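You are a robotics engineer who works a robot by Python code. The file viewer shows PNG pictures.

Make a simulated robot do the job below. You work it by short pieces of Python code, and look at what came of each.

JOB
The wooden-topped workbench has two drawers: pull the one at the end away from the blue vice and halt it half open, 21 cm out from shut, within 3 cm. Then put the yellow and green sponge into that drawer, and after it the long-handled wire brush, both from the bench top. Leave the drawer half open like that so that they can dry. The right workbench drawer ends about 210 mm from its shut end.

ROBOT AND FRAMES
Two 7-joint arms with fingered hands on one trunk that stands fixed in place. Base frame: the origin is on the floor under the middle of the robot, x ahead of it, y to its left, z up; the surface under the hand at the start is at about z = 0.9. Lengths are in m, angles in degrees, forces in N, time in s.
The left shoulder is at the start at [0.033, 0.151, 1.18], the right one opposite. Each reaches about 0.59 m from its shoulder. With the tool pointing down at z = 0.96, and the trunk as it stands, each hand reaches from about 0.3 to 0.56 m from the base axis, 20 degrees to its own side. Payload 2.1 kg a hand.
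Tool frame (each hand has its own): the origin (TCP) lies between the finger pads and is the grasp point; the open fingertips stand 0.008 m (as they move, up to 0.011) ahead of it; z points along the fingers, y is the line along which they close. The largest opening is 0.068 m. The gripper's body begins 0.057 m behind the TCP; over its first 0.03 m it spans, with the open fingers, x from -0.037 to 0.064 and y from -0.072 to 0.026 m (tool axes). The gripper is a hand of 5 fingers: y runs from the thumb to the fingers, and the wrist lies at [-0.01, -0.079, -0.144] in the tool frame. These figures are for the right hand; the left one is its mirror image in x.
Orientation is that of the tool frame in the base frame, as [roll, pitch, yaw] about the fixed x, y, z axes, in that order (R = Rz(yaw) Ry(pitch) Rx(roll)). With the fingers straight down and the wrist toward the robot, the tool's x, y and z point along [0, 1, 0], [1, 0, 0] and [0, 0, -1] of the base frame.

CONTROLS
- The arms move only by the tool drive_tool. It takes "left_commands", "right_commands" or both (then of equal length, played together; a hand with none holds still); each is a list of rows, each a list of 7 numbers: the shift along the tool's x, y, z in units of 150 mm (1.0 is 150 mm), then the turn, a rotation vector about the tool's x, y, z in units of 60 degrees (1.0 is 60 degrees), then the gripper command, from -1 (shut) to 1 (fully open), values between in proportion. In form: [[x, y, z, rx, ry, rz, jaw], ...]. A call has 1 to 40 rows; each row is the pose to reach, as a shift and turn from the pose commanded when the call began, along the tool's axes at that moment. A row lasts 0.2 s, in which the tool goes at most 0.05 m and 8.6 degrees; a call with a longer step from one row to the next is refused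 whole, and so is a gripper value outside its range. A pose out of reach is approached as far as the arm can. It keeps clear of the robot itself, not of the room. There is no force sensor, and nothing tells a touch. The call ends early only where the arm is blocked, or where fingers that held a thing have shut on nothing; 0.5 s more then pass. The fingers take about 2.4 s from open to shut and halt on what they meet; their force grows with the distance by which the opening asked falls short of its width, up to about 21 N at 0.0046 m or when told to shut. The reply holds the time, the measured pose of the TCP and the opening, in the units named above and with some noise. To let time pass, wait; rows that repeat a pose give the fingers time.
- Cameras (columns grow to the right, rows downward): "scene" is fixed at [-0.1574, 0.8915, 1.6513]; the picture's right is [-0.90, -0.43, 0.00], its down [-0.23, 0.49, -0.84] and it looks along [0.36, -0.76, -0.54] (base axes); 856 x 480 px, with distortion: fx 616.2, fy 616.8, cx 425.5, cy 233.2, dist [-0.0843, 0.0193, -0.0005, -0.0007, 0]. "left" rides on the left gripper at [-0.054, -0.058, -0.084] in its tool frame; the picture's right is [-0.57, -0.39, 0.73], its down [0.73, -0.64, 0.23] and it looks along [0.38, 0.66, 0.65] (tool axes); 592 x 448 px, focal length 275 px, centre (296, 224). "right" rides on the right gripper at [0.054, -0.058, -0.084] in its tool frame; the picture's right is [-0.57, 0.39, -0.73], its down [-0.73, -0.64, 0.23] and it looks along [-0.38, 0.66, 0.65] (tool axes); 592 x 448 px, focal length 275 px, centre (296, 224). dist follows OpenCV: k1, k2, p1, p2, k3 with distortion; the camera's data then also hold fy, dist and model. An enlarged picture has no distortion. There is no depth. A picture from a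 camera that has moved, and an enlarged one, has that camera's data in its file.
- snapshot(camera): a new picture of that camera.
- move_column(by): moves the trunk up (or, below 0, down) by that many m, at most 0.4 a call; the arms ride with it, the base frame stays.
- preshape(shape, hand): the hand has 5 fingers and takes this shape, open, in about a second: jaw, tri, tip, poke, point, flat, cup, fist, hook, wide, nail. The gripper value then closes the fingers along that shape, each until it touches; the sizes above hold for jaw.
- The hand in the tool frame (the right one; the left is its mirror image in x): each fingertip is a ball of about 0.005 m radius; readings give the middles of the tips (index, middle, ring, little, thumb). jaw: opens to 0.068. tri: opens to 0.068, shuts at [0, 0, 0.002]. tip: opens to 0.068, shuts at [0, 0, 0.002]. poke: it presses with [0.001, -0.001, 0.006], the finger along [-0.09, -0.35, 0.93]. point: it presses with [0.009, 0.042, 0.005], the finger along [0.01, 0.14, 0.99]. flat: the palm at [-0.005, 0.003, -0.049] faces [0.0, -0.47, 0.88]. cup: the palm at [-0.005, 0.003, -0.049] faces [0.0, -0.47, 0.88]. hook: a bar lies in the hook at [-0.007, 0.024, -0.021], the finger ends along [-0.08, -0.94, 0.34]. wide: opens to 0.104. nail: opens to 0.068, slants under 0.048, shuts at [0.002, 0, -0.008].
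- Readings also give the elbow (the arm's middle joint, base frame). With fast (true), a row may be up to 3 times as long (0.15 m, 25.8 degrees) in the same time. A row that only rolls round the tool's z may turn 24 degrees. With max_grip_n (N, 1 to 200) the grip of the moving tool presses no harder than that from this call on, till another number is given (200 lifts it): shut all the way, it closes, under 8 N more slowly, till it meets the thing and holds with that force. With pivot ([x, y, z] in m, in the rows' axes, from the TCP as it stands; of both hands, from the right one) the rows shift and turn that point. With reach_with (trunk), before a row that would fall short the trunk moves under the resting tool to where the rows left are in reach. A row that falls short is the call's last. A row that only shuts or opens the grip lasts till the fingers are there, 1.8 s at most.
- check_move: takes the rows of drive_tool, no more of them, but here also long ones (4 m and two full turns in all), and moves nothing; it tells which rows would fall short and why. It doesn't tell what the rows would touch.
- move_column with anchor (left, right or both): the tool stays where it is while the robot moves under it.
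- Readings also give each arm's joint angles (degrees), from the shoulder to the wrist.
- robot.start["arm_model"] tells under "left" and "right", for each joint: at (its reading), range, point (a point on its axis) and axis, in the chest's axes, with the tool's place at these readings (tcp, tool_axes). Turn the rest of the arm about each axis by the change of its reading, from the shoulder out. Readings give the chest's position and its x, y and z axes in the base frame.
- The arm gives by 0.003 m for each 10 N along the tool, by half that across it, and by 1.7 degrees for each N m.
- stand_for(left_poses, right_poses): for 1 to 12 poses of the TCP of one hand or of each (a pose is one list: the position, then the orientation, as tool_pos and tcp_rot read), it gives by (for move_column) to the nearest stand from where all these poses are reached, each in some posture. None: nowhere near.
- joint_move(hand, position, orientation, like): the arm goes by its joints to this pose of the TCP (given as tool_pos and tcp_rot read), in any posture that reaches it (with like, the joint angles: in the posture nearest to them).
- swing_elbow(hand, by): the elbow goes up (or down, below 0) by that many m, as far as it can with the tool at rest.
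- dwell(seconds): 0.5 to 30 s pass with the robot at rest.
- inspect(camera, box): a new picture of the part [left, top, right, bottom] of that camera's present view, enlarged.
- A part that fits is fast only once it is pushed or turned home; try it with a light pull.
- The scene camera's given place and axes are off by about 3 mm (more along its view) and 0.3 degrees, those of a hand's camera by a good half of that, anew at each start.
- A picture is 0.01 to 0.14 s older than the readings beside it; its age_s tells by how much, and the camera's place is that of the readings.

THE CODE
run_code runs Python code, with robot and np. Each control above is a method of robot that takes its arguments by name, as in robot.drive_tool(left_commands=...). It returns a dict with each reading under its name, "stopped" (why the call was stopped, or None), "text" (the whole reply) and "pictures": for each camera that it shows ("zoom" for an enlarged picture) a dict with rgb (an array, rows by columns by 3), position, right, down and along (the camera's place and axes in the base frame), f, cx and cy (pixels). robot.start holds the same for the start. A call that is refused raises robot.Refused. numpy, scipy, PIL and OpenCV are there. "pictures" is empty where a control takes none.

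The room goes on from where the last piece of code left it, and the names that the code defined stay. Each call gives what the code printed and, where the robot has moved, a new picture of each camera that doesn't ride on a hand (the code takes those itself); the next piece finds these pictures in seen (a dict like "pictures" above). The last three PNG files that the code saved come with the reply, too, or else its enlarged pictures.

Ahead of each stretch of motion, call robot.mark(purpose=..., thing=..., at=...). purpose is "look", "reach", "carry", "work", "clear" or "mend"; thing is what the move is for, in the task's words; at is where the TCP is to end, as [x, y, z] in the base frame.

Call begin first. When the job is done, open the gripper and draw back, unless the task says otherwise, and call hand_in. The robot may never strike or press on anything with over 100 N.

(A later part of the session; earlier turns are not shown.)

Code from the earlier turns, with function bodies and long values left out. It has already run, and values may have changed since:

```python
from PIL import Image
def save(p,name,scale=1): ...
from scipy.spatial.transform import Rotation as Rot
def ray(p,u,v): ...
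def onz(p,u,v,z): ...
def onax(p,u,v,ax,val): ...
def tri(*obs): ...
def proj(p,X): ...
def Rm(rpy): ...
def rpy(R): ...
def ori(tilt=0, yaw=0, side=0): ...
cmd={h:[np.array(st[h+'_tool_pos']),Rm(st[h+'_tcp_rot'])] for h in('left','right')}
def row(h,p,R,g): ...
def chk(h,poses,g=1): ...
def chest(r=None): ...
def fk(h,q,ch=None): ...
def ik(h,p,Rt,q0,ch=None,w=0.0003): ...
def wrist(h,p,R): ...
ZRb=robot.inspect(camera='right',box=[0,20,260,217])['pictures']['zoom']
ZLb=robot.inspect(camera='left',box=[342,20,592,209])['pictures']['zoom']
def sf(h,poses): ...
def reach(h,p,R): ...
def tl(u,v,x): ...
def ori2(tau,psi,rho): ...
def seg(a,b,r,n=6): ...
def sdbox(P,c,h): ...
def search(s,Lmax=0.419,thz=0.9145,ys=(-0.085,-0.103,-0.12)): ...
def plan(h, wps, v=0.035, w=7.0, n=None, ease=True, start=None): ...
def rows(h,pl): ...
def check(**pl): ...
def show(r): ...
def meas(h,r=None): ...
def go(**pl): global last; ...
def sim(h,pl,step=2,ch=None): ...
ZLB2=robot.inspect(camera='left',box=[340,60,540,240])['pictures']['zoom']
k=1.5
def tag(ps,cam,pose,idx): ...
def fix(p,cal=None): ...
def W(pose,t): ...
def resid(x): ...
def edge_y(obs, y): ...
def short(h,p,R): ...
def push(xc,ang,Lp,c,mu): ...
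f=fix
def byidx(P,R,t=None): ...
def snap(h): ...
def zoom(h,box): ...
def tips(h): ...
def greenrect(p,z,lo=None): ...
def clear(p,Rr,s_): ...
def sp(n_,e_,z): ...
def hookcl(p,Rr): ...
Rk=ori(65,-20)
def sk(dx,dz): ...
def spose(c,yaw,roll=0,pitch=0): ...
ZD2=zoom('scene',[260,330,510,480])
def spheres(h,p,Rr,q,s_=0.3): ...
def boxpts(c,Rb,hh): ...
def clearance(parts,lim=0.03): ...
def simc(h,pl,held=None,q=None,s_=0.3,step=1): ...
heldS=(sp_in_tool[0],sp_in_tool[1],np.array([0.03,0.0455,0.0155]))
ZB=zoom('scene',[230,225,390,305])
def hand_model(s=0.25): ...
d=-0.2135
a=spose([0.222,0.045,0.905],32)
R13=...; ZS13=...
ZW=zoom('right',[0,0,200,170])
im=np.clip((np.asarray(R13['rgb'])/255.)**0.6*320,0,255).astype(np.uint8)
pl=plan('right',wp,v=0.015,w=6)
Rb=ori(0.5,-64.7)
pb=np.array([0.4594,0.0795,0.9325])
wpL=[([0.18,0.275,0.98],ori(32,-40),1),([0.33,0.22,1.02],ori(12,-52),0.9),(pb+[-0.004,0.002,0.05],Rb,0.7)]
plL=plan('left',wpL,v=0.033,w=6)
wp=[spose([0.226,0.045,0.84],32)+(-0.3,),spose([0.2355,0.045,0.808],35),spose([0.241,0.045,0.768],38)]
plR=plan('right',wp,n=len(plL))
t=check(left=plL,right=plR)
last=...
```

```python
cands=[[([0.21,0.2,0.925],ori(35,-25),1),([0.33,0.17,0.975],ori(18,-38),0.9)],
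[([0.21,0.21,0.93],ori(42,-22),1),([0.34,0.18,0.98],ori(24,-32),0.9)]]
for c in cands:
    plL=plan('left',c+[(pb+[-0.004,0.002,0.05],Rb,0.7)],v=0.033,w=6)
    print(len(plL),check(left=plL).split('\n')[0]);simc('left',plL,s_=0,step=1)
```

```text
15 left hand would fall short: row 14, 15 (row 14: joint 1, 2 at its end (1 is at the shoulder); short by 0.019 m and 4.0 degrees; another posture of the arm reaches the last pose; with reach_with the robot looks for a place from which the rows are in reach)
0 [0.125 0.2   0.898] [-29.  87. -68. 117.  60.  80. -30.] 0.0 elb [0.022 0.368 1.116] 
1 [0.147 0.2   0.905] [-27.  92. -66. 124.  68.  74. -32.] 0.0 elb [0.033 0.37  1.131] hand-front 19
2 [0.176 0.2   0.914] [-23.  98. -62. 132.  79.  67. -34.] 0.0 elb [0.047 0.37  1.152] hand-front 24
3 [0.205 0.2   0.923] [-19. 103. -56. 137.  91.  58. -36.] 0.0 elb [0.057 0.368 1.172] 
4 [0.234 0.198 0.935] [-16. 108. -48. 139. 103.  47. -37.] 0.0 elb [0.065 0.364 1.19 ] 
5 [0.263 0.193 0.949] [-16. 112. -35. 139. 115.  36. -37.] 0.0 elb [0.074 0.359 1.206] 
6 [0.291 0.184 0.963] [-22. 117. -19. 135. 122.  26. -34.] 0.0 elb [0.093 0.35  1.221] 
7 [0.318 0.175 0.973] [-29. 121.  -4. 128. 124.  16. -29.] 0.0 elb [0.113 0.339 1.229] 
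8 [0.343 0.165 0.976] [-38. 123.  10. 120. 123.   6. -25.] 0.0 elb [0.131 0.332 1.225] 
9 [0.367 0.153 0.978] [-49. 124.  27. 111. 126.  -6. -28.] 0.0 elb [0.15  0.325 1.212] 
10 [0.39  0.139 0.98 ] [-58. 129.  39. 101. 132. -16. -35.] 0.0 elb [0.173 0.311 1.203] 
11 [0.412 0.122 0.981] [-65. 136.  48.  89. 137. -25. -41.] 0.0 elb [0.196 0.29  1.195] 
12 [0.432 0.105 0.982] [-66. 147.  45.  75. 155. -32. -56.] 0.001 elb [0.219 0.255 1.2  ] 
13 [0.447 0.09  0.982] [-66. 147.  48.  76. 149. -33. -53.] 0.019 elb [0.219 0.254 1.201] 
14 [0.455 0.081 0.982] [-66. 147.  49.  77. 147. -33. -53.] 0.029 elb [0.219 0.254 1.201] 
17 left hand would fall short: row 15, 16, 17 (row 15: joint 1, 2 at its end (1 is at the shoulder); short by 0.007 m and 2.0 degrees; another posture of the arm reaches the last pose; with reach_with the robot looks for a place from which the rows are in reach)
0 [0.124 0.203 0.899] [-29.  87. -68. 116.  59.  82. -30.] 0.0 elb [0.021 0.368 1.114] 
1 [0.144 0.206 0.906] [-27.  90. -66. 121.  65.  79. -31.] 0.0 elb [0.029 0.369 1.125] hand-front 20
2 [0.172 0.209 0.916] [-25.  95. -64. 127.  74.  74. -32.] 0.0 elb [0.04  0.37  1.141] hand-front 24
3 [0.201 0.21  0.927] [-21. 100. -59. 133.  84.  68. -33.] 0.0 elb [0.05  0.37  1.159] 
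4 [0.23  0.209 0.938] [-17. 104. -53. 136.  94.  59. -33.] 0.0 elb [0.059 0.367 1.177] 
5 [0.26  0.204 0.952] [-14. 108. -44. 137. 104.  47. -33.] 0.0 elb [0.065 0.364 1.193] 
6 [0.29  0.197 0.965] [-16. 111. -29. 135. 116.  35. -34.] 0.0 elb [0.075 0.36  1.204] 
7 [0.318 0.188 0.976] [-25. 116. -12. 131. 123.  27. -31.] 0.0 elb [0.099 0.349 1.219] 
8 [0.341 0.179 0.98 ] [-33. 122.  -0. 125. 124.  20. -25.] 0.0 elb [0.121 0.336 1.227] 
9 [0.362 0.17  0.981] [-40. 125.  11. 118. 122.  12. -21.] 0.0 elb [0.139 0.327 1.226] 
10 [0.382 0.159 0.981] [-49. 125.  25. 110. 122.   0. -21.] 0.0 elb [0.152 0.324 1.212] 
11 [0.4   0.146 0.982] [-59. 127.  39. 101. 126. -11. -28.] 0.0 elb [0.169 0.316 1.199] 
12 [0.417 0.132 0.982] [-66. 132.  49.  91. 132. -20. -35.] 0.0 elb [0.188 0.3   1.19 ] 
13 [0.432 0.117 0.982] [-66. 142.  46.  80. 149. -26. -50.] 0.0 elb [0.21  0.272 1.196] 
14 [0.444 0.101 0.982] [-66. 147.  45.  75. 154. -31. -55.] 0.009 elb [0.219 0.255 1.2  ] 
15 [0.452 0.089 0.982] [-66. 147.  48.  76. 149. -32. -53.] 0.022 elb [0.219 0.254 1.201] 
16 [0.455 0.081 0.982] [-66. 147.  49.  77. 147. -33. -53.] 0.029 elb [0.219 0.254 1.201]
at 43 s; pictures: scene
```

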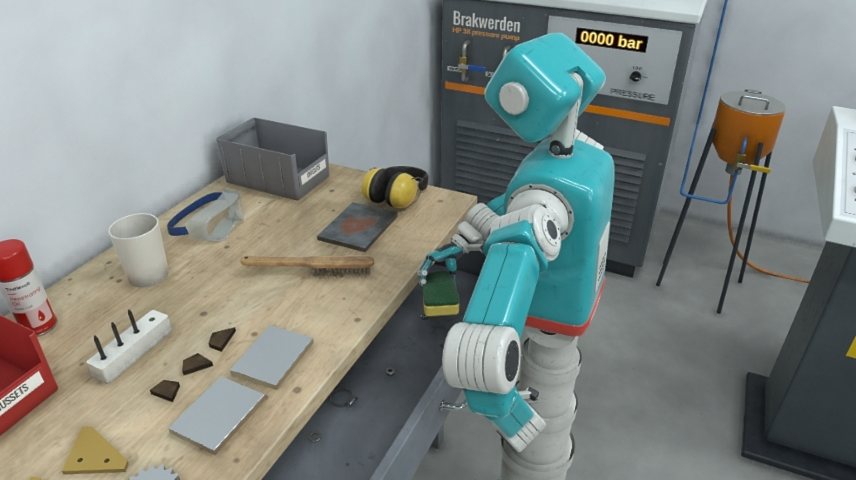

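```python
cands=[[([0.17,0.18,0.905],ori(50,-18),1),([0.255,0.17,0.93],ori(45,-12),1),([0.35,0.15,0.972],ori(28,-25),0.9)]]
for c in cands:
    plL=plan('left',c+[(pb+[-0.004,0.002,0.05],Rb,0.7)],v=0.033,w=6.5)
    print(len(plL),check(left=plL).split('\n')[0]);simc('left',plL,s_=0,step=1)
plR=plan('right',wp,n=len(plL))
for a,b in zip(plL,plR):
    A=spheres('left',a[0],a[1],last['left_joint angles'],0);A=A['hand']+A['wrist']
    B=spheres('right',b[0],b[1],last['right_joint angles'],-0.5);B=B['hand']+B['wrist']+boxpts(b[0]+b[1]@heldS[0],b[1]@heldS[1],heldS[2])
    print(round(min(np.linalg.norm(p-q)-r1-r2 for p,r1 in A for q,r2 in B),3),end=' ')
```

```text
19 left hand would fall short: row 11, 12, 13, 14, 15, 16 (row 11: joint 3, 5 at its end (1 is at the shoulder); short by 0.019 m and 6.0 degrees; another posture of the arm reaches the last pose; with reach_with the robot looks for a place from which the rows are in reach)
0 [0.121 0.196 0.896] [-29.  84. -68. 116.  58.  82. -32.] 0.0 elb [0.015 0.366 1.106] 
1 [0.136 0.19  0.898] [-28.  83. -67. 120.  64.  79. -36.] 0.0 elb [0.015 0.365 1.103] hand-front 21
2 [0.159 0.182 0.903] [-26.  82. -64. 126.  72.  76. -42.] 0.0 elb [0.016 0.364 1.099] hand-front 9
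3 [0.186 0.178 0.909] [-23.  82. -61. 130.  80.  71. -46.] 0.0 elb [0.019 0.364 1.096] hand-front 15
4 [0.215 0.174 0.917] [-18.  82. -57. 135.  91.  66. -52.] 0.0 elb [0.025 0.364 1.095] 
5 [0.245 0.171 0.926] [-13.  81. -53. 138. 103.  60. -58.] 0.0 elb [0.032 0.364 1.094] 
6 [0.273 0.167 0.938] [ -5.  81. -49. 139. 119.  53. -66.] 0.0 elb [0.04  0.364 1.095] 
7 [0.303 0.162 0.952] [  6.  81. -46. 139. 141.  42. -78.] 0.0 elb [0.052 0.364 1.099] 
8 [0.33  0.156 0.965] [ 51.  82. -80. 135. 164.  34. -89.] 0.0 elb [0.077 0.363 1.115] 
9 [0.351 0.15  0.972] [ 120.   69. -147.  129.  164.   30.  -72.] 0.0 elb [0.122 0.35  1.17 ] 
10 [0.37  0.143 0.975] [ 121.   62. -147.  121.  164.   22.  -67.] 0.003 elb [0.143 0.337 1.183] 
11 [0.387 0.135 0.977] [ 122.   55. -147.  112.  164.   12.  -62.] 0.004 elb [0.163 0.321 1.196] 
12 [0.403 0.127 0.979] [ 123.   47. -147.  104.  164.    3.  -58.] 0.002 elb [0.181 0.302 1.208] 
13 [0.418 0.119 0.98 ] [ 122.   40. -146.   95.  164.   -6.  -56.] 0.0 elb [0.196 0.282 1.214] 
14 [0.431 0.11  0.981] [ 119.   36. -143.   85.  164.  -17.  -57.] 0.0 elb [0.21  0.265 1.21 ] 
15 [0.442 0.101 0.982] [ 115.   30. -140.   75.  164.  -27.  -59.] 0.0 elb [0.222 0.247 1.203] 
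16 [0.45  0.092 0.982] [ 112.   25. -138.   65.  164.  -36.  -61.] 0.0 elb [0.232 0.229 1.195] 
17 [0.454 0.086 0.982] [ 109.   22. -136.   57.  164.  -42.  -63.] 0.0 elb [0.238 0.216 1.189] 
18 [0.455 0.082 0.982] [ 108.   19. -136.   53.  164.  -46.  -65.] 0.0 elb [0.242 0.207 1.185] 
0.111 0.097 0.081 0.074 0.082 0.074 0.08 0.101 0.127 0.149 0.166 0.175 0.186 0.198 0.21 0.221 0.231 0.237 0.239
at 43 s; pictures: scene
```

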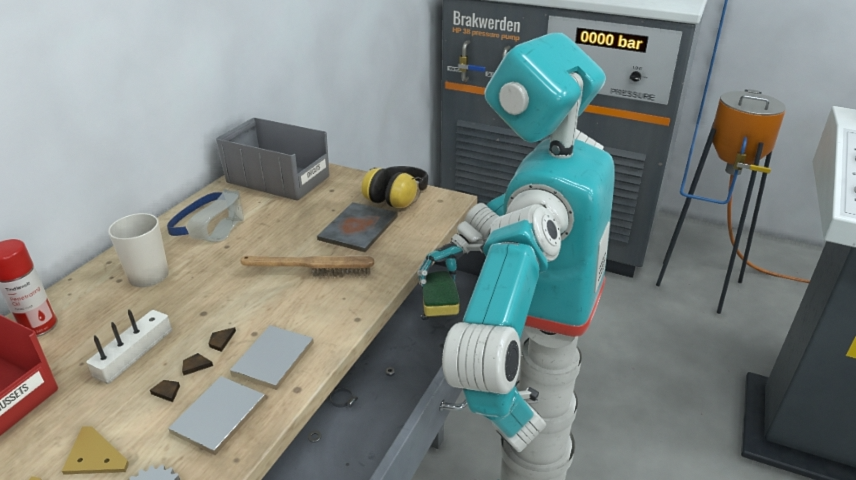

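```python
def byw(w,R): return np.array(w)-wrist('left',[0,0,0],R),R
cands=[[byw([0.07,0.26,0.945],ori(46,-32))+(1,),byw([0.2,0.25,1.0],ori(36,-52))+(0.9,)],
[byw([0.08,0.27,0.94],ori(50,-35))+(1,),byw([0.2,0.27,0.99],ori(42,-55))+(0.9,)]]
PL=[]
for c in cands:
    plL=plan('left',c+[(pb+[-0.004,0.002,0.05],Rb,0.7)],v=0.033,w=6.5);PL.append(plL)
    print(len(plL),check(left=plL).split('\n')[0]);simc('left',plL,s_=0,step=1)
    plR=plan('right',wp,n=len(plL))
    for a,b in zip(plL,plR):
        A=spheres('left',a[0],a[1],last['left_joint angles'],0);A=A['hand']+A['wrist']
        B=spheres('right',b[0],b[1],last['right_joint angles'],-0.5);B=B['hand']+B['wrist']+boxpts(b[0]+b[1]@heldS[0],b[1]@heldS[1],heldS[2])
        print(round(min(np.linalg.norm(p-q)-r1-r2 for p,r1 in A for q,r2 in B),3),end=' ')
    print()
```

```text
15 every row is in reach
0 [0.125 0.196 0.895] [-28.  85. -67. 115.  57.  79. -29.] 0.0 elb [0.019 0.367 1.109] 
1 [0.147 0.188 0.896] [-25.  86. -65. 119.  61.  73. -30.] 0.0 elb [0.024 0.367 1.112] hand-front 10
2 [0.174 0.178 0.899] [-21.  87. -61. 123.  66.  64. -31.] 0.0 elb [0.029 0.368 1.114] hand-front 6
3 [0.2   0.167 0.902] [-17.  87. -57. 126.  73.  55. -33.] 0.0 elb [0.033 0.368 1.113] hand-front 17
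4 [0.223 0.156 0.907] [-12.  86. -53. 128.  76.  44. -32.] 0.0 elb [0.037 0.368 1.113] 
5 [0.245 0.145 0.915] [ -5.  86. -49. 128.  73.  30. -23.] 0.0 elb [0.043 0.367 1.112] 
6 [0.266 0.134 0.924] [  8.  83. -51. 125.  55.  17.  -2.] 0.0 elb [0.051 0.365 1.105] 
7 [0.289 0.125 0.932] [ 39.  80. -73. 122.  30.  10.  28.] 0.0 elb [0.073 0.362 1.104] hand-top 24
8 [0.314 0.116 0.94 ] [  77.   75. -107.  118.   16.    7.   49.] 0.0 elb [0.107 0.356 1.12 ] hand-top 13
9 [0.34  0.108 0.948] [ 100.   65. -127.  112.   14.    8.   60.] 0.0 elb [0.143 0.34  1.147] hand-top 24
10 [0.366 0.101 0.956] [ 112.   53. -138.  104.   15.   12.   70.] 0.0 elb [0.176 0.315 1.176] 
11 [0.393 0.094 0.964] [ 117.   40. -145.   93.   15.   19.   79.] 0.0 elb [0.203 0.279 1.201] 
12 [0.421 0.088 0.972] [ 117.   28. -147.   79.    7.   28.   94.] 0.0 elb [0.223 0.243 1.209] 
13 [0.443 0.084 0.979] [ 114.   21. -147.   64.    2.   38.  104.] 0.0 elb [0.235 0.215 1.203] 
14 [0.455 0.082 0.982] [ 111.   16. -147.   53.   -1.   45.  108.] 0.0 elb [0.242 0.197 1.194] 
0.108 0.088 0.068 0.059 0.064 0.063 0.068 0.085 0.108 0.132 0.15 0.175 0.203 0.227 0.239 
16 every row is in reach
0 [0.125 0.196 0.896] [-28.  85. -67. 115.  57.  80. -29.] 0.0 elb [0.019 0.367 1.109] hand-front 29
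1 [0.147 0.19  0.898] [-25.  86. -65. 117.  59.  74. -28.] 0.0 elb [0.023 0.367 1.111] hand-front 10
2 [0.175 0.181 0.902] [-21.  87. -61. 120.  62.  67. -27.] 0.0 elb [0.028 0.368 1.112] hand-front 8
3 [0.201 0.172 0.907] [-17.  86. -57. 122.  65.  58. -26.] 0.0 elb [0.033 0.368 1.112] hand-front 22
4 [0.223 0.163 0.913] [-12.  86. -54. 123.  66.  49. -22.] 0.0 elb [0.037 0.367 1.112] 
5 [0.243 0.154 0.921] [ -6.  86. -50. 122.  58.  39. -10.] 0.0 elb [0.042 0.367 1.113] 
6 [0.262 0.145 0.929] [  5.  84. -50. 120.  42.  29.  11.] 0.0 elb [0.049 0.366 1.109] 
7 [0.283 0.136 0.937] [ 20.  81. -56. 118.  22.  22.  34.] 0.0 elb [0.061 0.363 1.102] hand-top 28
8 [0.306 0.128 0.944] [ 40.  78. -69. 115.   3.  18.  57.] 0.0 elb [0.08  0.36  1.099] hand-top 16
9 [0.328 0.12  0.951] [ 62.  74. -87. 112. -15.  17.  79.] 0.0 elb [0.106 0.353 1.107] hand-top 23
10 [0.352 0.112 0.957] [  82.   67. -102.  106.  -27.   18.   97.] 0.0 elb [0.136 0.343 1.122] 
11 [0.376 0.104 0.964] [  94.   59. -112.   99.  -33.   21.  109.] 0.0 elb [0.166 0.325 1.141] 
12 [0.401 0.097 0.97 ] [ 101.   49. -118.   89.  -35.   26.  117.] 0.0 elb [0.193 0.301 1.159] 
13 [0.426 0.09  0.976] [ 104.   38. -120.   76.  -35.   34.  122.] 0.0 elb [0.217 0.269 1.17 ] 
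14 [0.445 0.084 0.98 ] [ 104.   29. -121.   63.  -34.   43.  123.] 0.0 elb [0.232 0.238 1.173] 
15 [0.455 0.082 0.983] [ 103.   23. -121.   53.  -34.   49.  123.] 0.0 elb [0.241 0.217 1.17 ] 
0.108 0.09 0.072 0.066 0.071 0.07 0.074 0.087 0.106 0.128 0.146 0.164 0.186 0.21 0.229 0.239
at 43 s; pictures: scene
```

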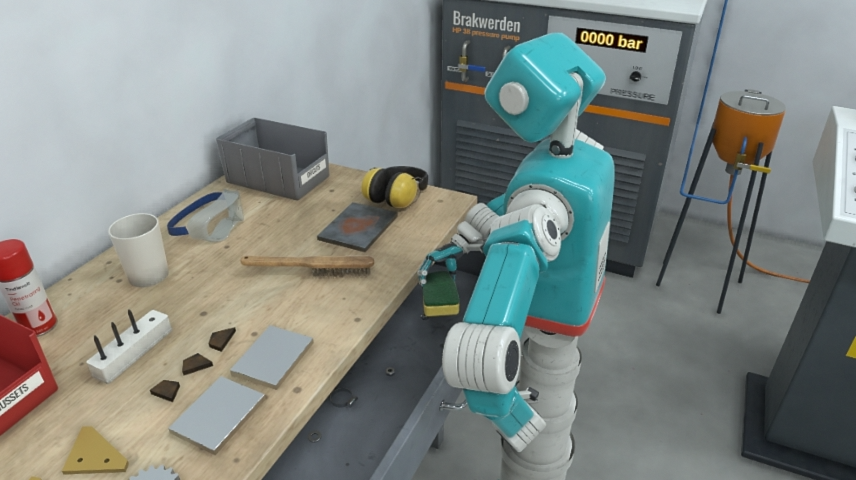

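```python
Rbr=Rot.from_euler('z',25.3-90,degrees=True).as_matrix()
cb=np.array([0.369,0.0368,0.9185])+Rbr@np.array([0,0.135,0])
heldB=(Rb.T@(cb-pb),Rb.T@Rbr,np.array([0.016,0.135,0.0185]))
wpB=[(pb+[-0.005,0.005,0.045],ori(0.5,-63),-1),([0.33,0.2,0.985],ori(0.5,-28)),([0.243,0.26,0.93],ori(0.5,0)),([0.245,0.26,0.85],ori(0.5,0)),([0.25,0.26,0.7835],ori(0.5,0))]
plB=plan('left',wpB,v=0.03,w=6,start=[pb,Rb])
simc('left',[(pb,Rb)]+plB,heldB,q=[103,23,-121,53,-34,49,123],s_=-0.5)
print(check(left=PL[1]+[(pb,Rb,1)]+[(a,b,1) for a,b,_ in plB]).split('\n')[0])
```

```text
0 [0.459 0.08  0.932] [  93.   19. -119.   44.  -33.   47.  117.] 0.0 elb [0.245 0.202 1.136] hand-top 25, held-top 0
1 [0.459 0.08  0.945] [  96.   20. -120.   46.  -33.   47.  119.] 0.0 elb [0.245 0.206 1.145] held-top 13
2 [0.457 0.082 0.965] [ 100.   22. -121.   51.  -34.   47.  122.] 0.0 elb [0.242 0.214 1.16 ] 
3 [0.454 0.085 0.978] [ 104.   25. -122.   56.  -35.   46.  125.] 0.0 elb [0.239 0.223 1.172] 
4 [0.443 0.095 0.98 ] [ 107.   29. -126.   65.  -36.   41.  131.] 0.0 elb [0.23  0.24  1.183] 
5 [0.426 0.112 0.982] [ 114.   35. -132.   78.  -39.   33.  138.] 0.0 elb [0.216 0.261 1.199] 
6 [0.405 0.133 0.983] [ 123.   40. -142.   90.  -42.   25.  147.] 0.0 elb [0.196 0.28  1.218] 
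7 [0.381 0.156 0.984] [ 129.   48. -147.  102.  -60.   22.  166.] 0.0 elb [0.171 0.304 1.224] 
8 [0.357 0.177 0.985] [ 132.   58. -147.  107.  -69.   26.  172.] 0.006 elb [0.144 0.33  1.212] 
9 [0.335 0.196 0.985] [ 135.   69. -147.  110.  -73.   32.  172.] 0.014 elb [0.114 0.35  1.194] 
10 [0.316 0.211 0.983] [ 139.   81. -147.  113.  -78.   38.  172.] 0.021 elb [0.082 0.364 1.169] 
11 [0.294 0.226 0.977] [-21. 147. -19. 132. -39. -15. 167.] 0.0 elb [0.129 0.278 1.301] 
12 [0.272 0.241 0.966] [-21. 147. -25. 137. -34. -24. 164.] 0.0 elb [0.128 0.279 1.301] 
13 [0.254 0.253 0.952] [-24. 146. -30. 140. -32. -31. 162.] 0.0 elb [0.132 0.284 1.293] held-top 27
14 [0.244 0.259 0.937] [-28. 143. -31. 140. -30. -37. 161.] 0.0 elb [0.138 0.292 1.28 ] 
15 [0.243 0.26  0.919] [-34. 140. -28. 138. -30. -41. 159.] 0.0 elb [0.149 0.299 1.262] 
16 [0.244 0.26  0.891] [-44. 137. -23. 134. -29. -44. 157.] 0.0 elb [0.161 0.308 1.234] hand-top 22
17 [0.245 0.26  0.86 ] [-56. 134. -15. 128. -29. -47. 156.] 0.0 elb [0.171 0.313 1.202] hand-top 16
18 [0.246 0.26  0.833] [-66. 128.  -6. 122. -27. -46. 150.] 0.0 elb [0.165 0.325 1.172] hand-top 15
19 [0.248 0.26  0.81 ] [-66. 117.  -0. 119. -25. -38. 138.] 0.018 elb [0.134 0.346 1.16 ] hand-top 22, held-floor 27
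20 [0.249 0.26  0.794] [-66. 116.  -0. 117. -26. -35. 138.] 0.032 elb [0.13  0.348 1.159] hand-top 28, hand-front 22, wrist-front 22, held-floor 11
21 [0.25  0.26  0.784] [-66. 115.  -0. 116. -26. -34. 138.] 0.041 elb [0.128 0.349 1.158] hand-front 18, hand-floor 26, wrist-front 14, held-floor 1
every row is in reach
at 43 s; pictures: scene
```

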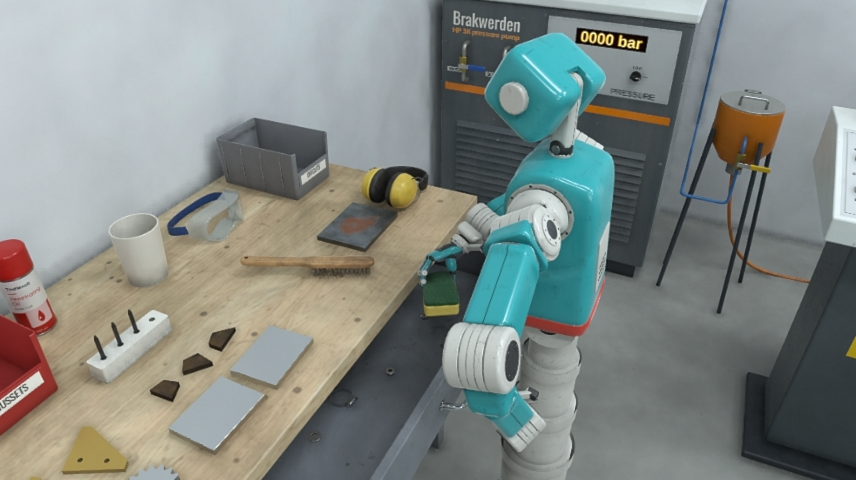

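```python
plL=plan('left',[c[:2]+(1,) for c in cands[1]]+[(pb+[-0.004,0.002,0.05],Rb,1)],n=18)
plR=plan('right',wp,n=len(plL))
t=check(left=plL,right=plR);print(len(plL),t)
if 'every row' in t:
    robot.mark(purpose='carry',thing='yellow and green sponge into the drawer (left hand on its way to the wire brush)',at=[float(x) for x in wp[-1][0]])
    r=go(left=plL,right=plR);show(r);print(tips('right'))
    R14=snap('right');save(R14,'a.png',1.5);L14=snap('left');save(L14,'b.png',1.5)
    ZS14=zoom('scene',[340,250,540,400]);save(ZS14,'c.png',1.5)
```

```text
18 every row is in reach
left fingertips at the last pose, as now bent (base frame): [[0.461, 0.06, 0.993], [0.473, 0.063, 0.989], [0.482, 0.071, 0.992], [0.49, 0.083, 1.002], [0.44, 0.039, 1.01]]
right fingertips at the last pose, as now bent (base frame): [[0.275, 0.049, 0.774], [0.278, 0.039, 0.766], [0.283, 0.03, 0.761], [0.289, 0.019, 0.764], [0.237, 0.015, 0.757]]
left err [0.0016 0.0001 0.0003] 0.24
right err [0.0007 0.0027 0.0003] 0.06
stopped None
time 47.3
left_tool_pos [0.457, 0.0816, 0.9828]
left_tcp_rot [179.6, 0.1, 25.5]
left_opening 0.0398
left_joint angles [100.4, 27.3, -111.1, 57.9, -47.0, 50.0, 130.5]
left_elbow [0.2377, 0.2285, 1.162]
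right_tool_pos [0.2604, 0.0311, 0.7675]
right_tcp_rot [159.6, -30.8, 140.0]
right_opening 0.0364
right_joint angles [37.6, 31.0, -91.6, 80.5, 26.3, 6.5, 48.6]
right_elbow [0.1456, -0.2429, 0.9833]
chest position [0.0204, 0.0002, 1.1522]
[[0.2755 0.0484 0.7736]
 [0.2783 0.0387 0.7659]
 [0.283  0.0299 0.7613]
 [0.29   0.0188 0.7632]
 [0.2375 0.0148 0.7577]]
at 47 s; pictures: scene, a.png, b.png, c.png
```

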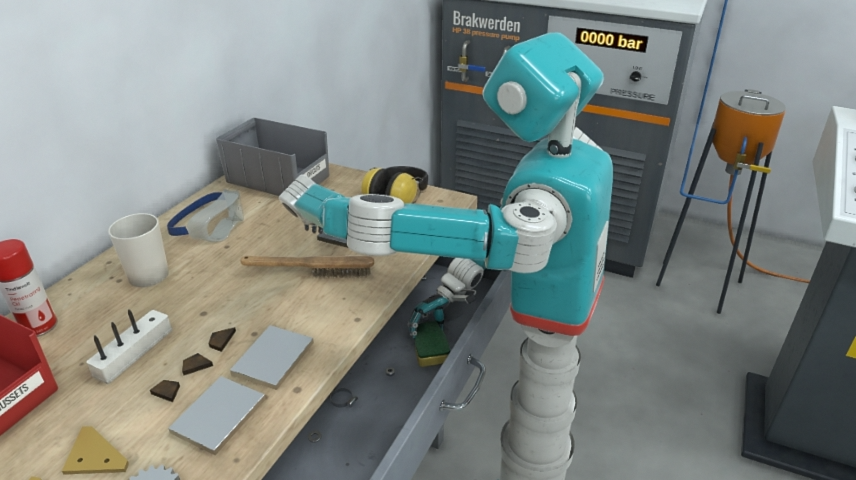

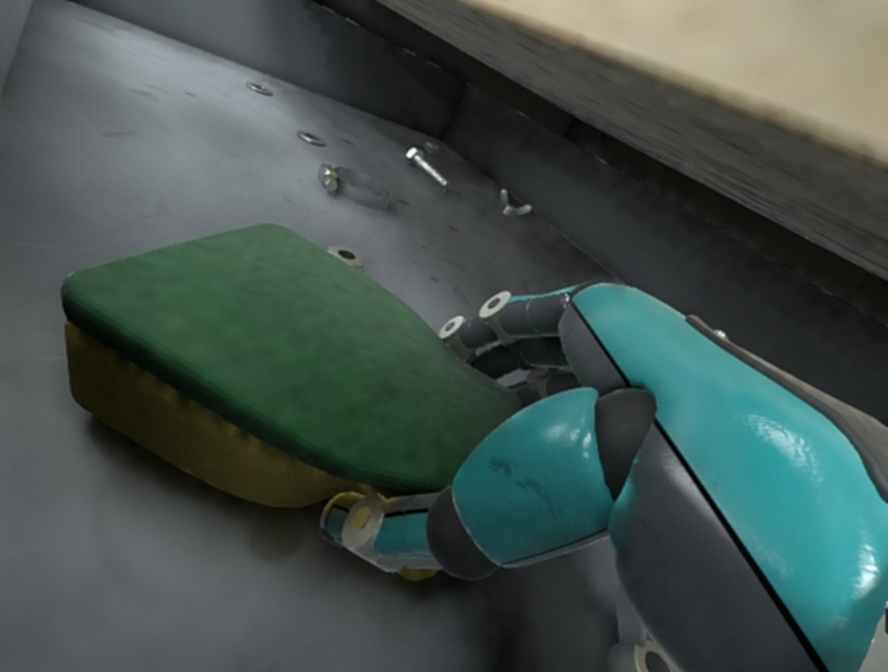

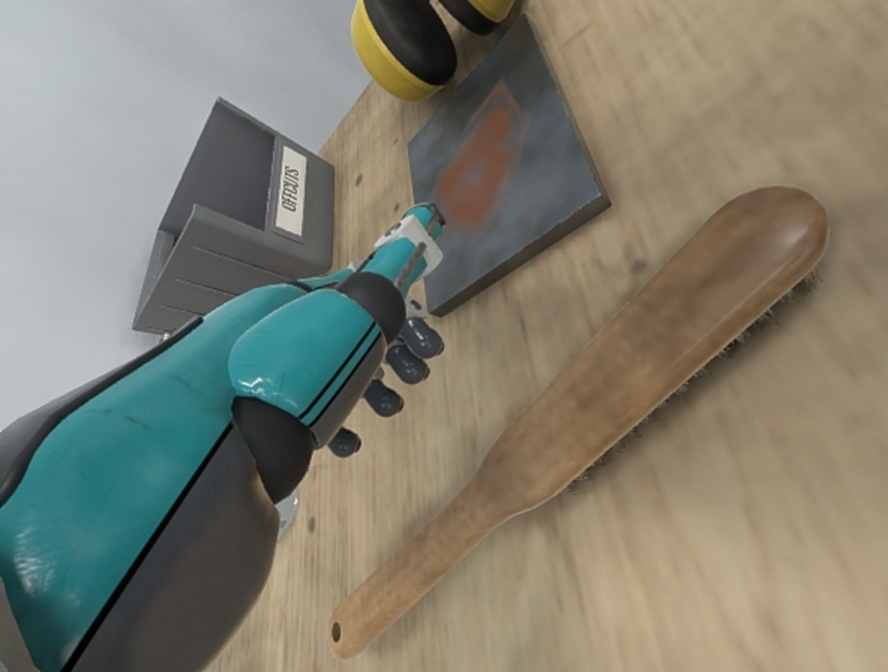

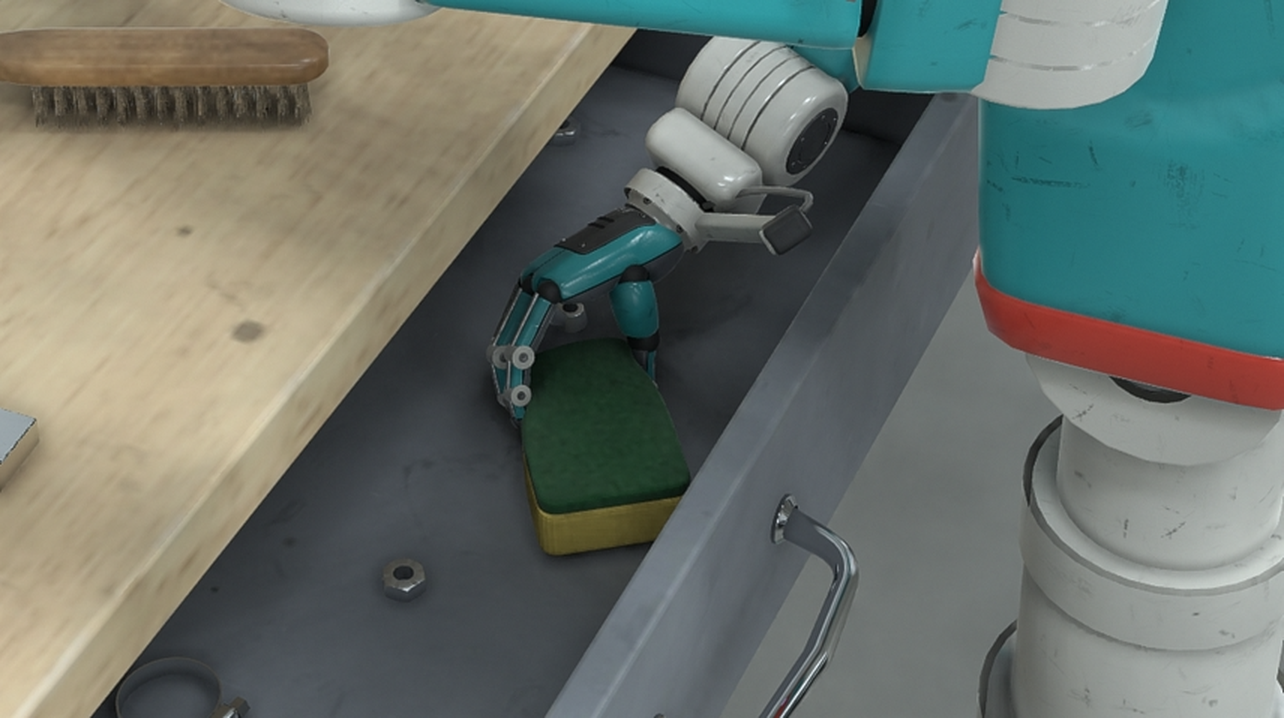

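```python
robot.mark(purpose='clear',thing='yellow and green sponge',at=[0.33,-0.14,1.06])
p0,R0r=cmd['right']
r=go(right=[(p0+[0,0,-0.001],R0r,-0.15),(p0+[0,0,-0.001],R0r,0.5)]);print(r['right_opening'],tips('right'))
def Rz(a): return Rot.from_euler('z',a,degrees=True).as_matrix()
wpR=[(p0+[-0.002,0,0.042],Rz(-3)@R0r,0.5),([0.234,0.024,0.838],Rz(-11)@R0r,0.4),([0.225,0.01,0.905],Rz(-20)@R0r,0.35),([0.25,-0.03,0.98],ori2(12,5,26)),([0.35,-0.12,1.07],ori2(5,0,12))]
plR=plan('right',wpR,v=0.02,w=6);print(check(right=plR));simc('right',plR,s_=0.15)
R15=snap('right');save(R15,'a.png',1.5)
print([onz(L14,u/k,v/k,z) for u,v,z in[(505,432,0.9365),(722,209,0.9365),(560,491,0.9245),(805,275,0.9245),(336,631,0.94)]])
```

```text
right err [ 0.0002  0.0029 -0.0009] 0.06
0.0798 [[0.2903 0.059  0.781 ]
 [0.2972 0.0542 0.7747]
 [0.3047 0.0473 0.7714]
 [0.3123 0.0309 0.775 ]
 [0.2266 0.0034 0.7534]]
right hand would fall short: row 12, 13, 14, 15, 16, 17, 18, 19, 20, 21, 22, 23, 24, 25 (row 12: joint 4 at its end (1 is at the shoulder); short by 0.021 m and 4.0 degrees; another posture of the arm reaches the last pose; with reach_with the robot looks for a place from which the rows are in reach)
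right fingertips at the last pose, as now bent (base frame): [[0.393, -0.115, 1.076], [0.393, -0.125, 1.072], [0.394, -0.137, 1.072], [0.39, -0.15, 1.083], [0.304, -0.118, 1.068]]
0 [0.26  0.028 0.773] [ 39.  32. -92.  81.  27.   6.  49.] 0.0 elb [ 0.149 -0.245  0.987] hand-front 18, hand-floor 6, wrist-top 25, wrist-front 27, fore-front 21
1 [0.259 0.028 0.784] [ 38.  34. -91.  86.  27.   3.  49.] 0.0 elb [ 0.147 -0.251  0.99 ] hand-top 26, hand-front 18, hand-floor 16, wrist-top 24, wrist-front 27, fore-front 24
2 [0.259 0.028 0.797] [ 37.  36. -87.  91.  26.  -1.  49.] 0.0 elb [ 0.141 -0.259  0.991] hand-top 16, hand-front 21, hand-floor 30, wrist-top 26, wrist-front 27, fore-front 28
3 [0.257 0.028 0.812] [ 33.  38. -81.  98.  24.  -7.  49.] 0.0 elb [ 0.131 -0.266  0.989] hand-top 6, hand-front 29, wrist-front 29
4 [0.244 0.026 0.826] [ 22.  39. -70. 107.  16. -15.  51.] 0.0 elb [ 0.102 -0.272  0.979] hand-top 7, wrist-front 24, fore-front 27
5 [0.233 0.024 0.84 ] [ 14.  40. -63. 115.  10. -22.  54.] 0.0 elb [ 0.078 -0.275  0.974] hand-top 14, wrist-front 25
6 [0.23  0.021 0.857] [ 10.  41. -59. 121.   7. -27.  56.] 0.0 elb [ 0.067 -0.278  0.974] hand-top 15, hand-front 28
7 [0.227 0.017 0.875] [  7.  42. -56. 128.   4. -32.  58.] 0.0 elb [ 0.059 -0.282  0.975] hand-top 19, hand-front 25
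8 [0.225 0.013 0.893] [  5.  43. -54. 134.   3. -37.  60.] 0.0 elb [ 0.055 -0.285  0.977] hand-top 21
9 [0.225 0.008 0.91 ] [  5.  43. -52. 139.   3. -43.  62.] 0.0 elb [ 0.054 -0.287  0.978] hand-top 27
10 [0.228 0.002 0.926] [  5.  43. -50. 144.   3. -52.  64.] 0.0 elb [ 0.056 -0.286  0.978] 
11 [ 0.232 -0.006  0.942] [  9.  42. -48. 144.   6. -56.  65.] 0.013 elb [ 0.066 -0.283  0.978] 
12 [ 0.239 -0.015  0.958] [ 13.  40. -45. 144.  11. -63.  64.] 0.025 elb [ 0.08  -0.277  0.976] 
13 [ 0.246 -0.024  0.972] [ 16.  35. -40. 144.  17. -73.  61.] 0.031 elb [ 0.093 -0.264  0.971] 
14 [ 0.253 -0.033  0.985] [ 18.  28. -32. 144.  22. -84.  55.] 0.034 elb [ 0.104 -0.244  0.963] 
15 [ 0.26  -0.043  0.997] [ 19.  20. -25. 144.  23. -96.  47.] 0.032 elb [ 0.113 -0.217  0.956] 
16 [ 0.269 -0.052  1.008] [  22.   12.  -18.  144.   22. -106.   40.] 0.028 elb [ 0.125 -0.188  0.954] 
17 [ 0.279 -0.061  1.02 ] [  25.    5.  -13.  144.   19. -114.   33.] 0.022 elb [ 0.137 -0.166  0.957] 
18 [ 0.289 -0.071  1.03 ] [  31.   14.  -15.  144.   26. -115.   43.] 0.015 elb [ 0.154 -0.199  0.973] 
19 [ 0.301 -0.081  1.04 ] [  35.   20.  -16.  144.   31. -115.   48.] 0.006 elb [ 0.164 -0.221  0.987] 
20 [ 0.314 -0.092  1.05 ] [  39.   24.  -16.  143.   35. -115.   50.] 0.0 elb [ 0.171 -0.235  1.   ] 
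21 [ 0.326 -0.102  1.058] [  43.   26.  -15.  138.   38. -115.   48.] 0.0 elb [ 0.18  -0.241  1.012] 
22 [ 0.337 -0.11   1.064] [  46.   26.  -15.  134.   39. -115.   46.] 0.0 elb [ 0.186 -0.243  1.02 ] 
23 [ 0.345 -0.116  1.068] [  48.   27.  -14.  130.   40. -115.   44.] 0.0 elb [ 0.19  -0.245  1.026] 
24 [ 0.35 -0.12  1.07] [  49.   27.  -14.  128.   40. -114.   43.] 0.0 elb [ 0.193 -0.246  1.03 ] 
[array([0.4824, 0.0742, 0.9365]), array([0.3891, 0.0299, 0.9365]), array([0.471 , 0.0977, 0.9245]), array([0.3802, 0.054 , 0.9245]), array([0.6029, 0.1442, 0.94  ])]
at 49 s; pictures: scene, a.png
```

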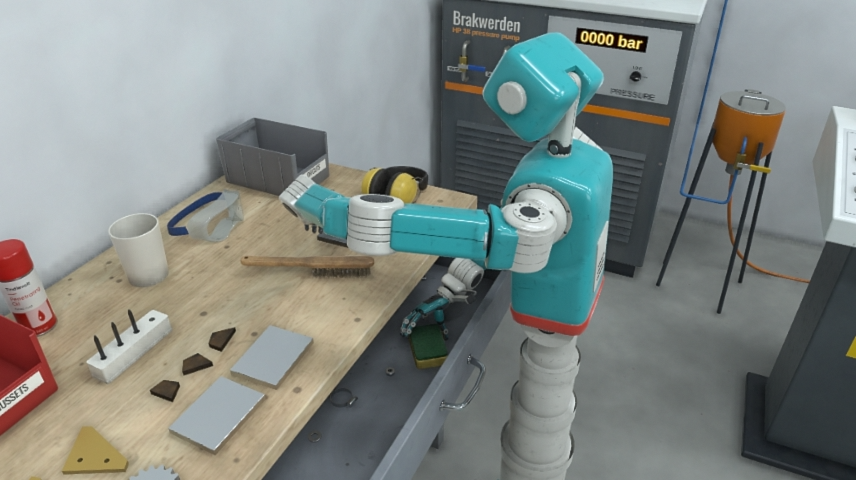

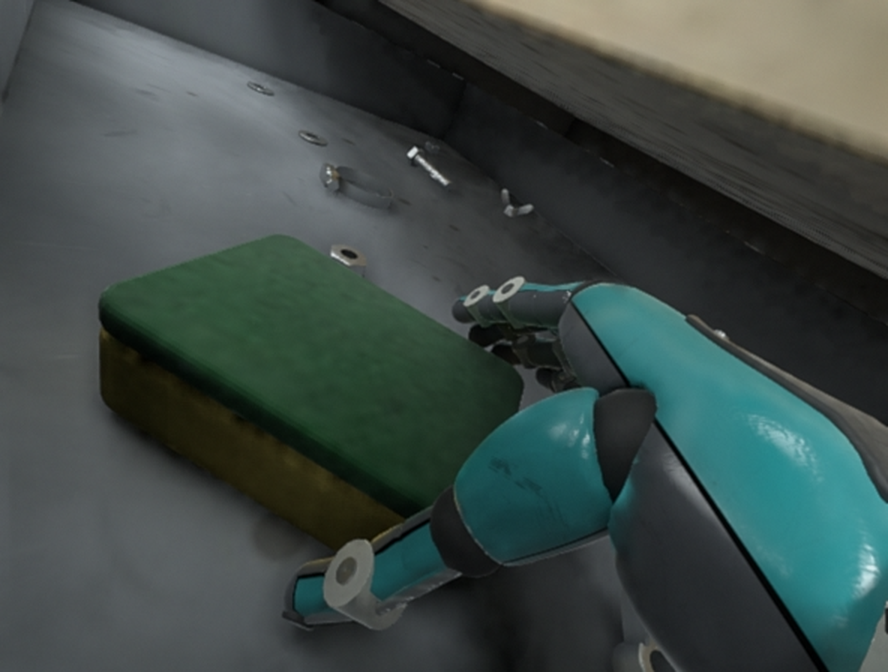

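```python
wpR=[(p0+[-0.004,0,0.038],Rz(-2)@R0r,0.5),([0.236,0.026,0.835],Rz(-8)@R0r,0.2),([0.232,0.022,0.905],Rz(-8)@R0r,0.2),([0.285,-0.02,0.985],Rz(-14)@R0r),([0.37,-0.12,1.06],Rz(-28)@R0r)]
plR=plan('right',wpR,v=0.022,w=6)
pb=np.array([0.4594,0.0776,0.9325]);Rb=ori(0.5,-64.5)
cmd['left']=meas('left')
plL=plan('left',[(pb,Rb,0.6)],n=len(plR))
t=check(left=plL,right=plR);print(len(plR),t);simc('right',plR,s_=0,step=1)
if 'every row' in t:
    robot.mark(purpose='reach',thing='long-handled wire brush (right hand draws back from the drawer)',at=[float(x) for x in pb])
    last=robot.preshape(shape='jaw',hand='left')
    r=go(left=plL,right=plR);show(r);print(tips('left'))
    L16=snap('left');save(L16,'b.png',1.5)
    ZS16=zoom('scene',[230,200,400,300]);save(ZS16,'c.png',1.5)
```

```text
22 every row is in reach
left fingertips at the last pose, as now bent (base frame): [[0.463, 0.056, 0.943], [0.475, 0.059, 0.939], [0.485, 0.067, 0.942], [0.493, 0.079, 0.952], [0.442, 0.035, 0.96]]
right fingertips at the last pose, as now bent (base frame): [[0.409, -0.108, 1.076], [0.413, -0.116, 1.07], [0.417, -0.126, 1.066], [0.416, -0.143, 1.071], [0.327, -0.127, 1.049]]
0 [0.259 0.028 0.774] [ 39.  32. -92.  82.  27.   6.  49.] 0.0 elb [ 0.149 -0.246  0.988] hand-front 18, hand-floor 6, wrist-top 25, wrist-front 27, fore-front 22
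1 [0.259 0.028 0.787] [ 38.  34. -90.  87.  27.   2.  49.] 0.0 elb [ 0.145 -0.253  0.99 ] hand-top 25, hand-front 17, hand-floor 19, wrist-top 24, wrist-front 26, fore-front 25
2 [0.256 0.028 0.803] [ 36.  37. -85.  94.  26.  -3.  49.] 0.0 elb [ 0.138 -0.262  0.991] hand-top 14, hand-front 23, wrist-top 29, wrist-front 27, fore-front 29
3 [0.246 0.027 0.82 ] [ 27.  39. -75. 104.  20. -12.  50.] 0.0 elb [ 0.113 -0.271  0.983] hand-top 11, wrist-front 23, fore-front 26
4 [0.236 0.026 0.837] [ 20.  41. -68. 112.  14. -19.  52.] 0.0 elb [ 0.094 -0.277  0.98 ] hand-top 12, wrist-front 28
5 [0.234 0.025 0.857] [ 20.  43. -67. 119.  15. -23.  53.] 0.0 elb [ 0.095 -0.283  0.985] hand-top 12
6 [0.233 0.024 0.879] [ 22.  45. -66. 125.  16. -28.  55.] 0.0 elb [ 0.097 -0.289  0.991] hand-top 14
7 [0.232 0.023 0.899] [ 23.  46. -65. 130.  18. -32.  56.] 0.0 elb [ 0.101 -0.294  0.997] hand-top 15
8 [0.234 0.02  0.917] [ 26.  48. -64. 134.  21. -35.  57.] 0.0 elb [ 0.106 -0.298  1.003] hand-top 25
9 [0.242 0.014 0.934] [ 29.  50. -62. 136.  24. -38.  58.] 0.0 elb [ 0.112 -0.304  1.012] 
10 [0.253 0.005 0.951] [ 32.  52. -60. 137.  29. -39.  59.] 0.0 elb [ 0.119 -0.31   1.023] 
11 [ 0.267 -0.005  0.966] [ 36.  54. -59. 138.  34. -40.  59.] 0.0 elb [ 0.124 -0.316  1.035] 
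12 [ 0.28  -0.016  0.98 ] [ 40.  56. -57. 137.  39. -40.  59.] 0.0 elb [ 0.128 -0.322  1.047] 
13 [ 0.292 -0.026  0.992] [ 43.  58. -56. 136.  44. -40.  58.] 0.0 elb [ 0.13  -0.327  1.057] 
14 [ 0.303 -0.037  1.004] [ 46.  61. -54. 135.  49. -39.  57.] 0.0 elb [ 0.13  -0.332  1.067] 
15 [ 0.314 -0.05   1.016] [ 48.  63. -53. 134.  54. -39.  56.] 0.0 elb [ 0.129 -0.336  1.077] 
16 [ 0.325 -0.063  1.027] [ 51.  64. -52. 132.  59. -39.  54.] 0.0 elb [ 0.128 -0.34   1.086] 
17 [ 0.337 -0.077  1.037] [ 53.  66. -51. 129.  64. -39.  51.] 0.0 elb [ 0.126 -0.344  1.093] 
18 [ 0.349 -0.092  1.046] [ 55.  67. -50. 126.  68. -39.  49.] 0.0 elb [ 0.124 -0.346  1.099] 
19 [ 0.358 -0.104  1.053] [ 56.  68. -49. 124.  72. -40.  46.] 0.0 elb [ 0.123 -0.348  1.103] 
20 [ 0.366 -0.114  1.057] [ 57.  69. -48. 121.  74. -40.  45.] 0.0 elb [ 0.122 -0.349  1.106] 
21 [ 0.37 -0.12  1.06] [ 57.  69. -48. 120.  75. -40.  44.] 0.0 elb [ 0.122 -0.349  1.107] 
left err [-0.0002  0.0001 -0.0012] 0.22
right err [-0.0016  0.0011  0.0008] 0.58
stopped None
time 55.2
left_tool_pos [0.4592, 0.0777, 0.9313]
left_tcp_rot [179.7, 0.1, 25.5]
left_opening 0.056
left_joint angles [91.5, 23.8, -109.9, 51.1, -46.6, 46.3, 124.5]
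left_elbow [0.2432, 0.2179, 1.1304]
right_tool_pos [0.3684, -0.1189, 1.0608]
right_tcp_rot [159.4, -31.3, 112.0]
right_opening 0.0595
right_joint angles [54.7, 69.6, -44.8, 122.2, 74.4, -40.9, 45.1]
right_elbow [0.1175, -0.349, 1.1073]
chest position [0.0211, -0.0008, 1.1498]
[[0.4693 0.0469 0.9277]
 [0.4798 0.0522 0.9287]
 [0.4909 0.0561 0.9315]
 [0.499  0.0601 0.9419]
 [0.4452 0.1071 0.9289]]
at 55 s; pictures: scene, b.png, c.png
```

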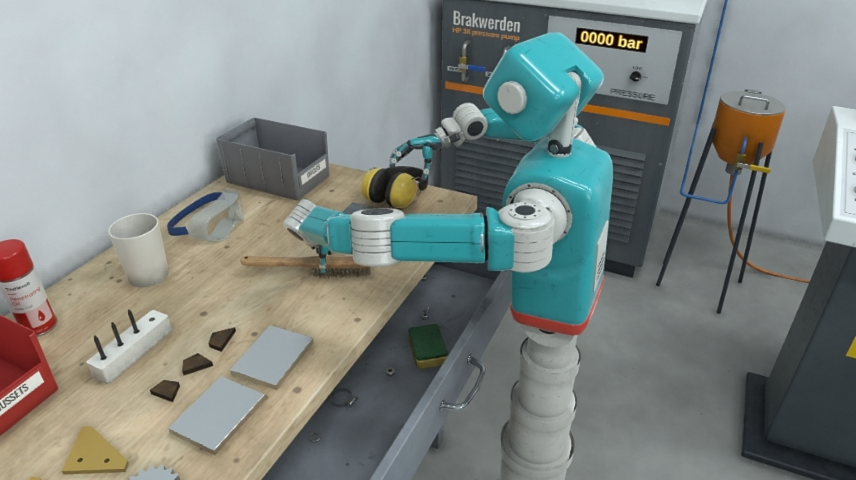

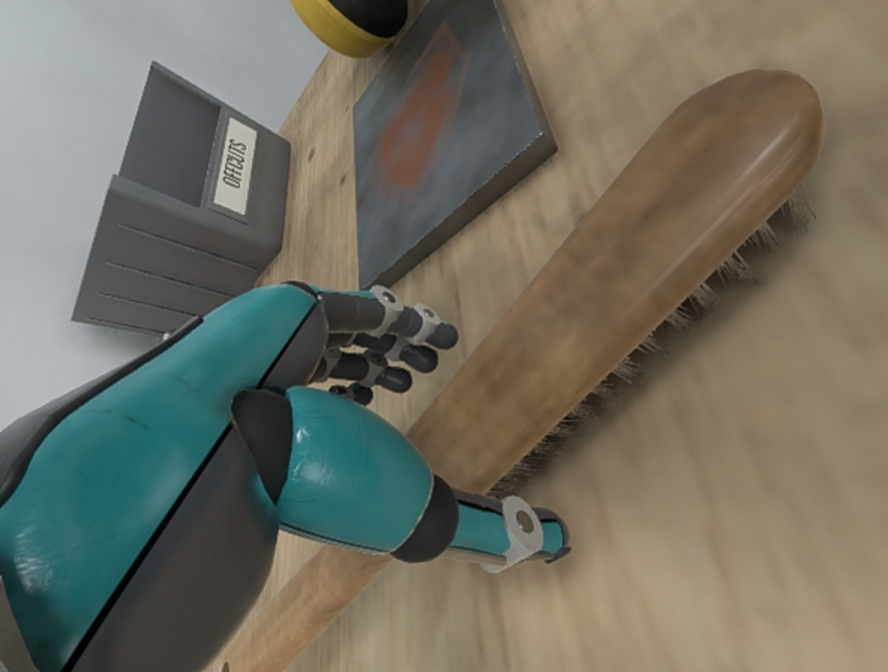

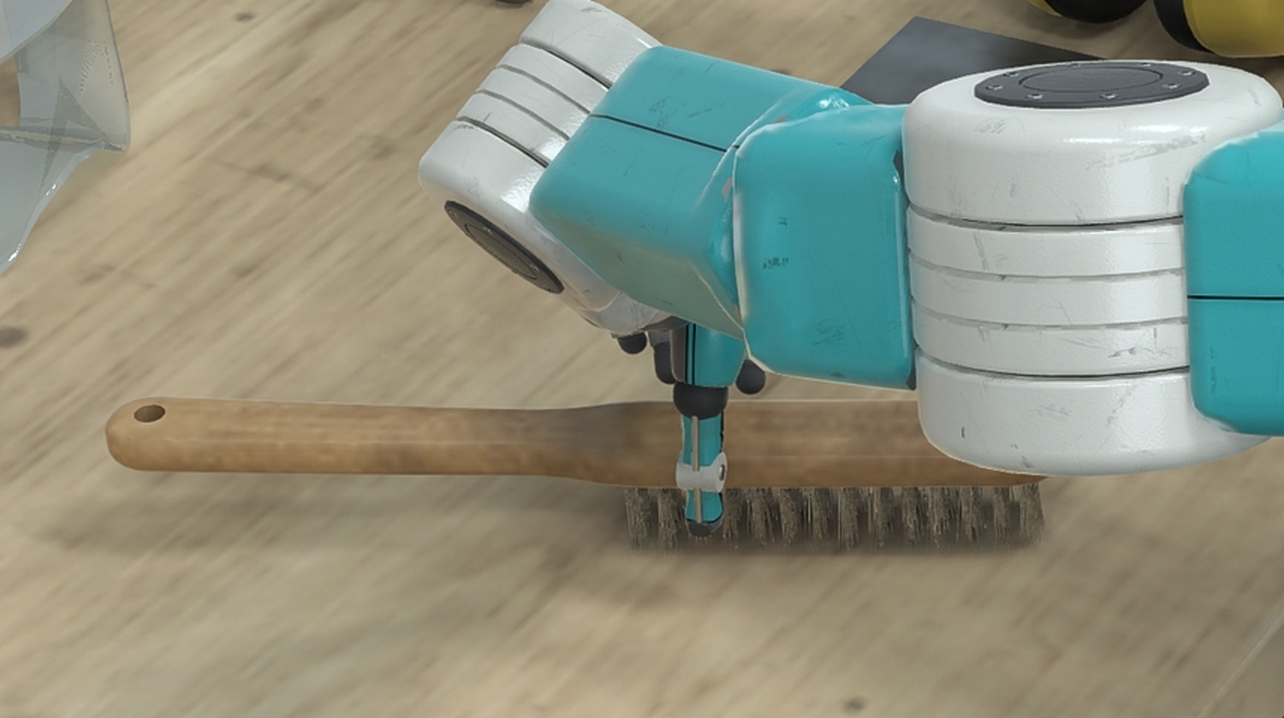

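```python
pg=pb+[0,0,0.001]
r=go(left=[(pg,Rb,0.3),(pg,Rb,-1.0),(pg,Rb,-1.0)],max_grip_n=15);print(r['left_opening'],r['left_fingertips'],tips('left'))
gz=meas('left')
L17=snap('left');save(L17,'a.png',1.5)
if 0.018<r['left_opening']<0.036:
    robot.mark(purpose='carry',thing='long-handled wire brush',at=[0.25,0.26,0.783])
    r=go(left=plan('left',[(pg+[-0.005,0.005,0.04],Rb,-1)],v=0.012));print(r['left_opening'],r['left_fingertips'])
    L18=snap('left');save(L18,'b.png',1.5)
    R18=snap('right');save(R18,'c.png',1.5)
```

```text
left err [-0.001   0.001  -0.0006] 0.22
0.0185 [[-0.0031, 0.0132, 0.002], [0.0078, 0.0133, 0.0026], [0.0175, 0.0124, 0.0003], [0.0278, 0.0075, -0.0076], [-0.0014, -0.0211, 0.0017]] [[0.4613 0.0653 0.931 ]
 [0.4712 0.0699 0.9304]
 [0.4795 0.0749 0.9326]
 [0.4867 0.0838 0.9405]
 [0.4481 0.097  0.9311]]
left err [-0.0012  0.0004  0.0001] 0.14
0.0181 [[-0.0031, 0.0132, 0.002], [0.0078, 0.0133, 0.0026], [0.0175, 0.0124, 0.0003], [0.0278, 0.0075, -0.0076], [0.0003, -0.0209, 0.0021]]
at 60 s; pictures: scene, a.png, b.png, c.png
```

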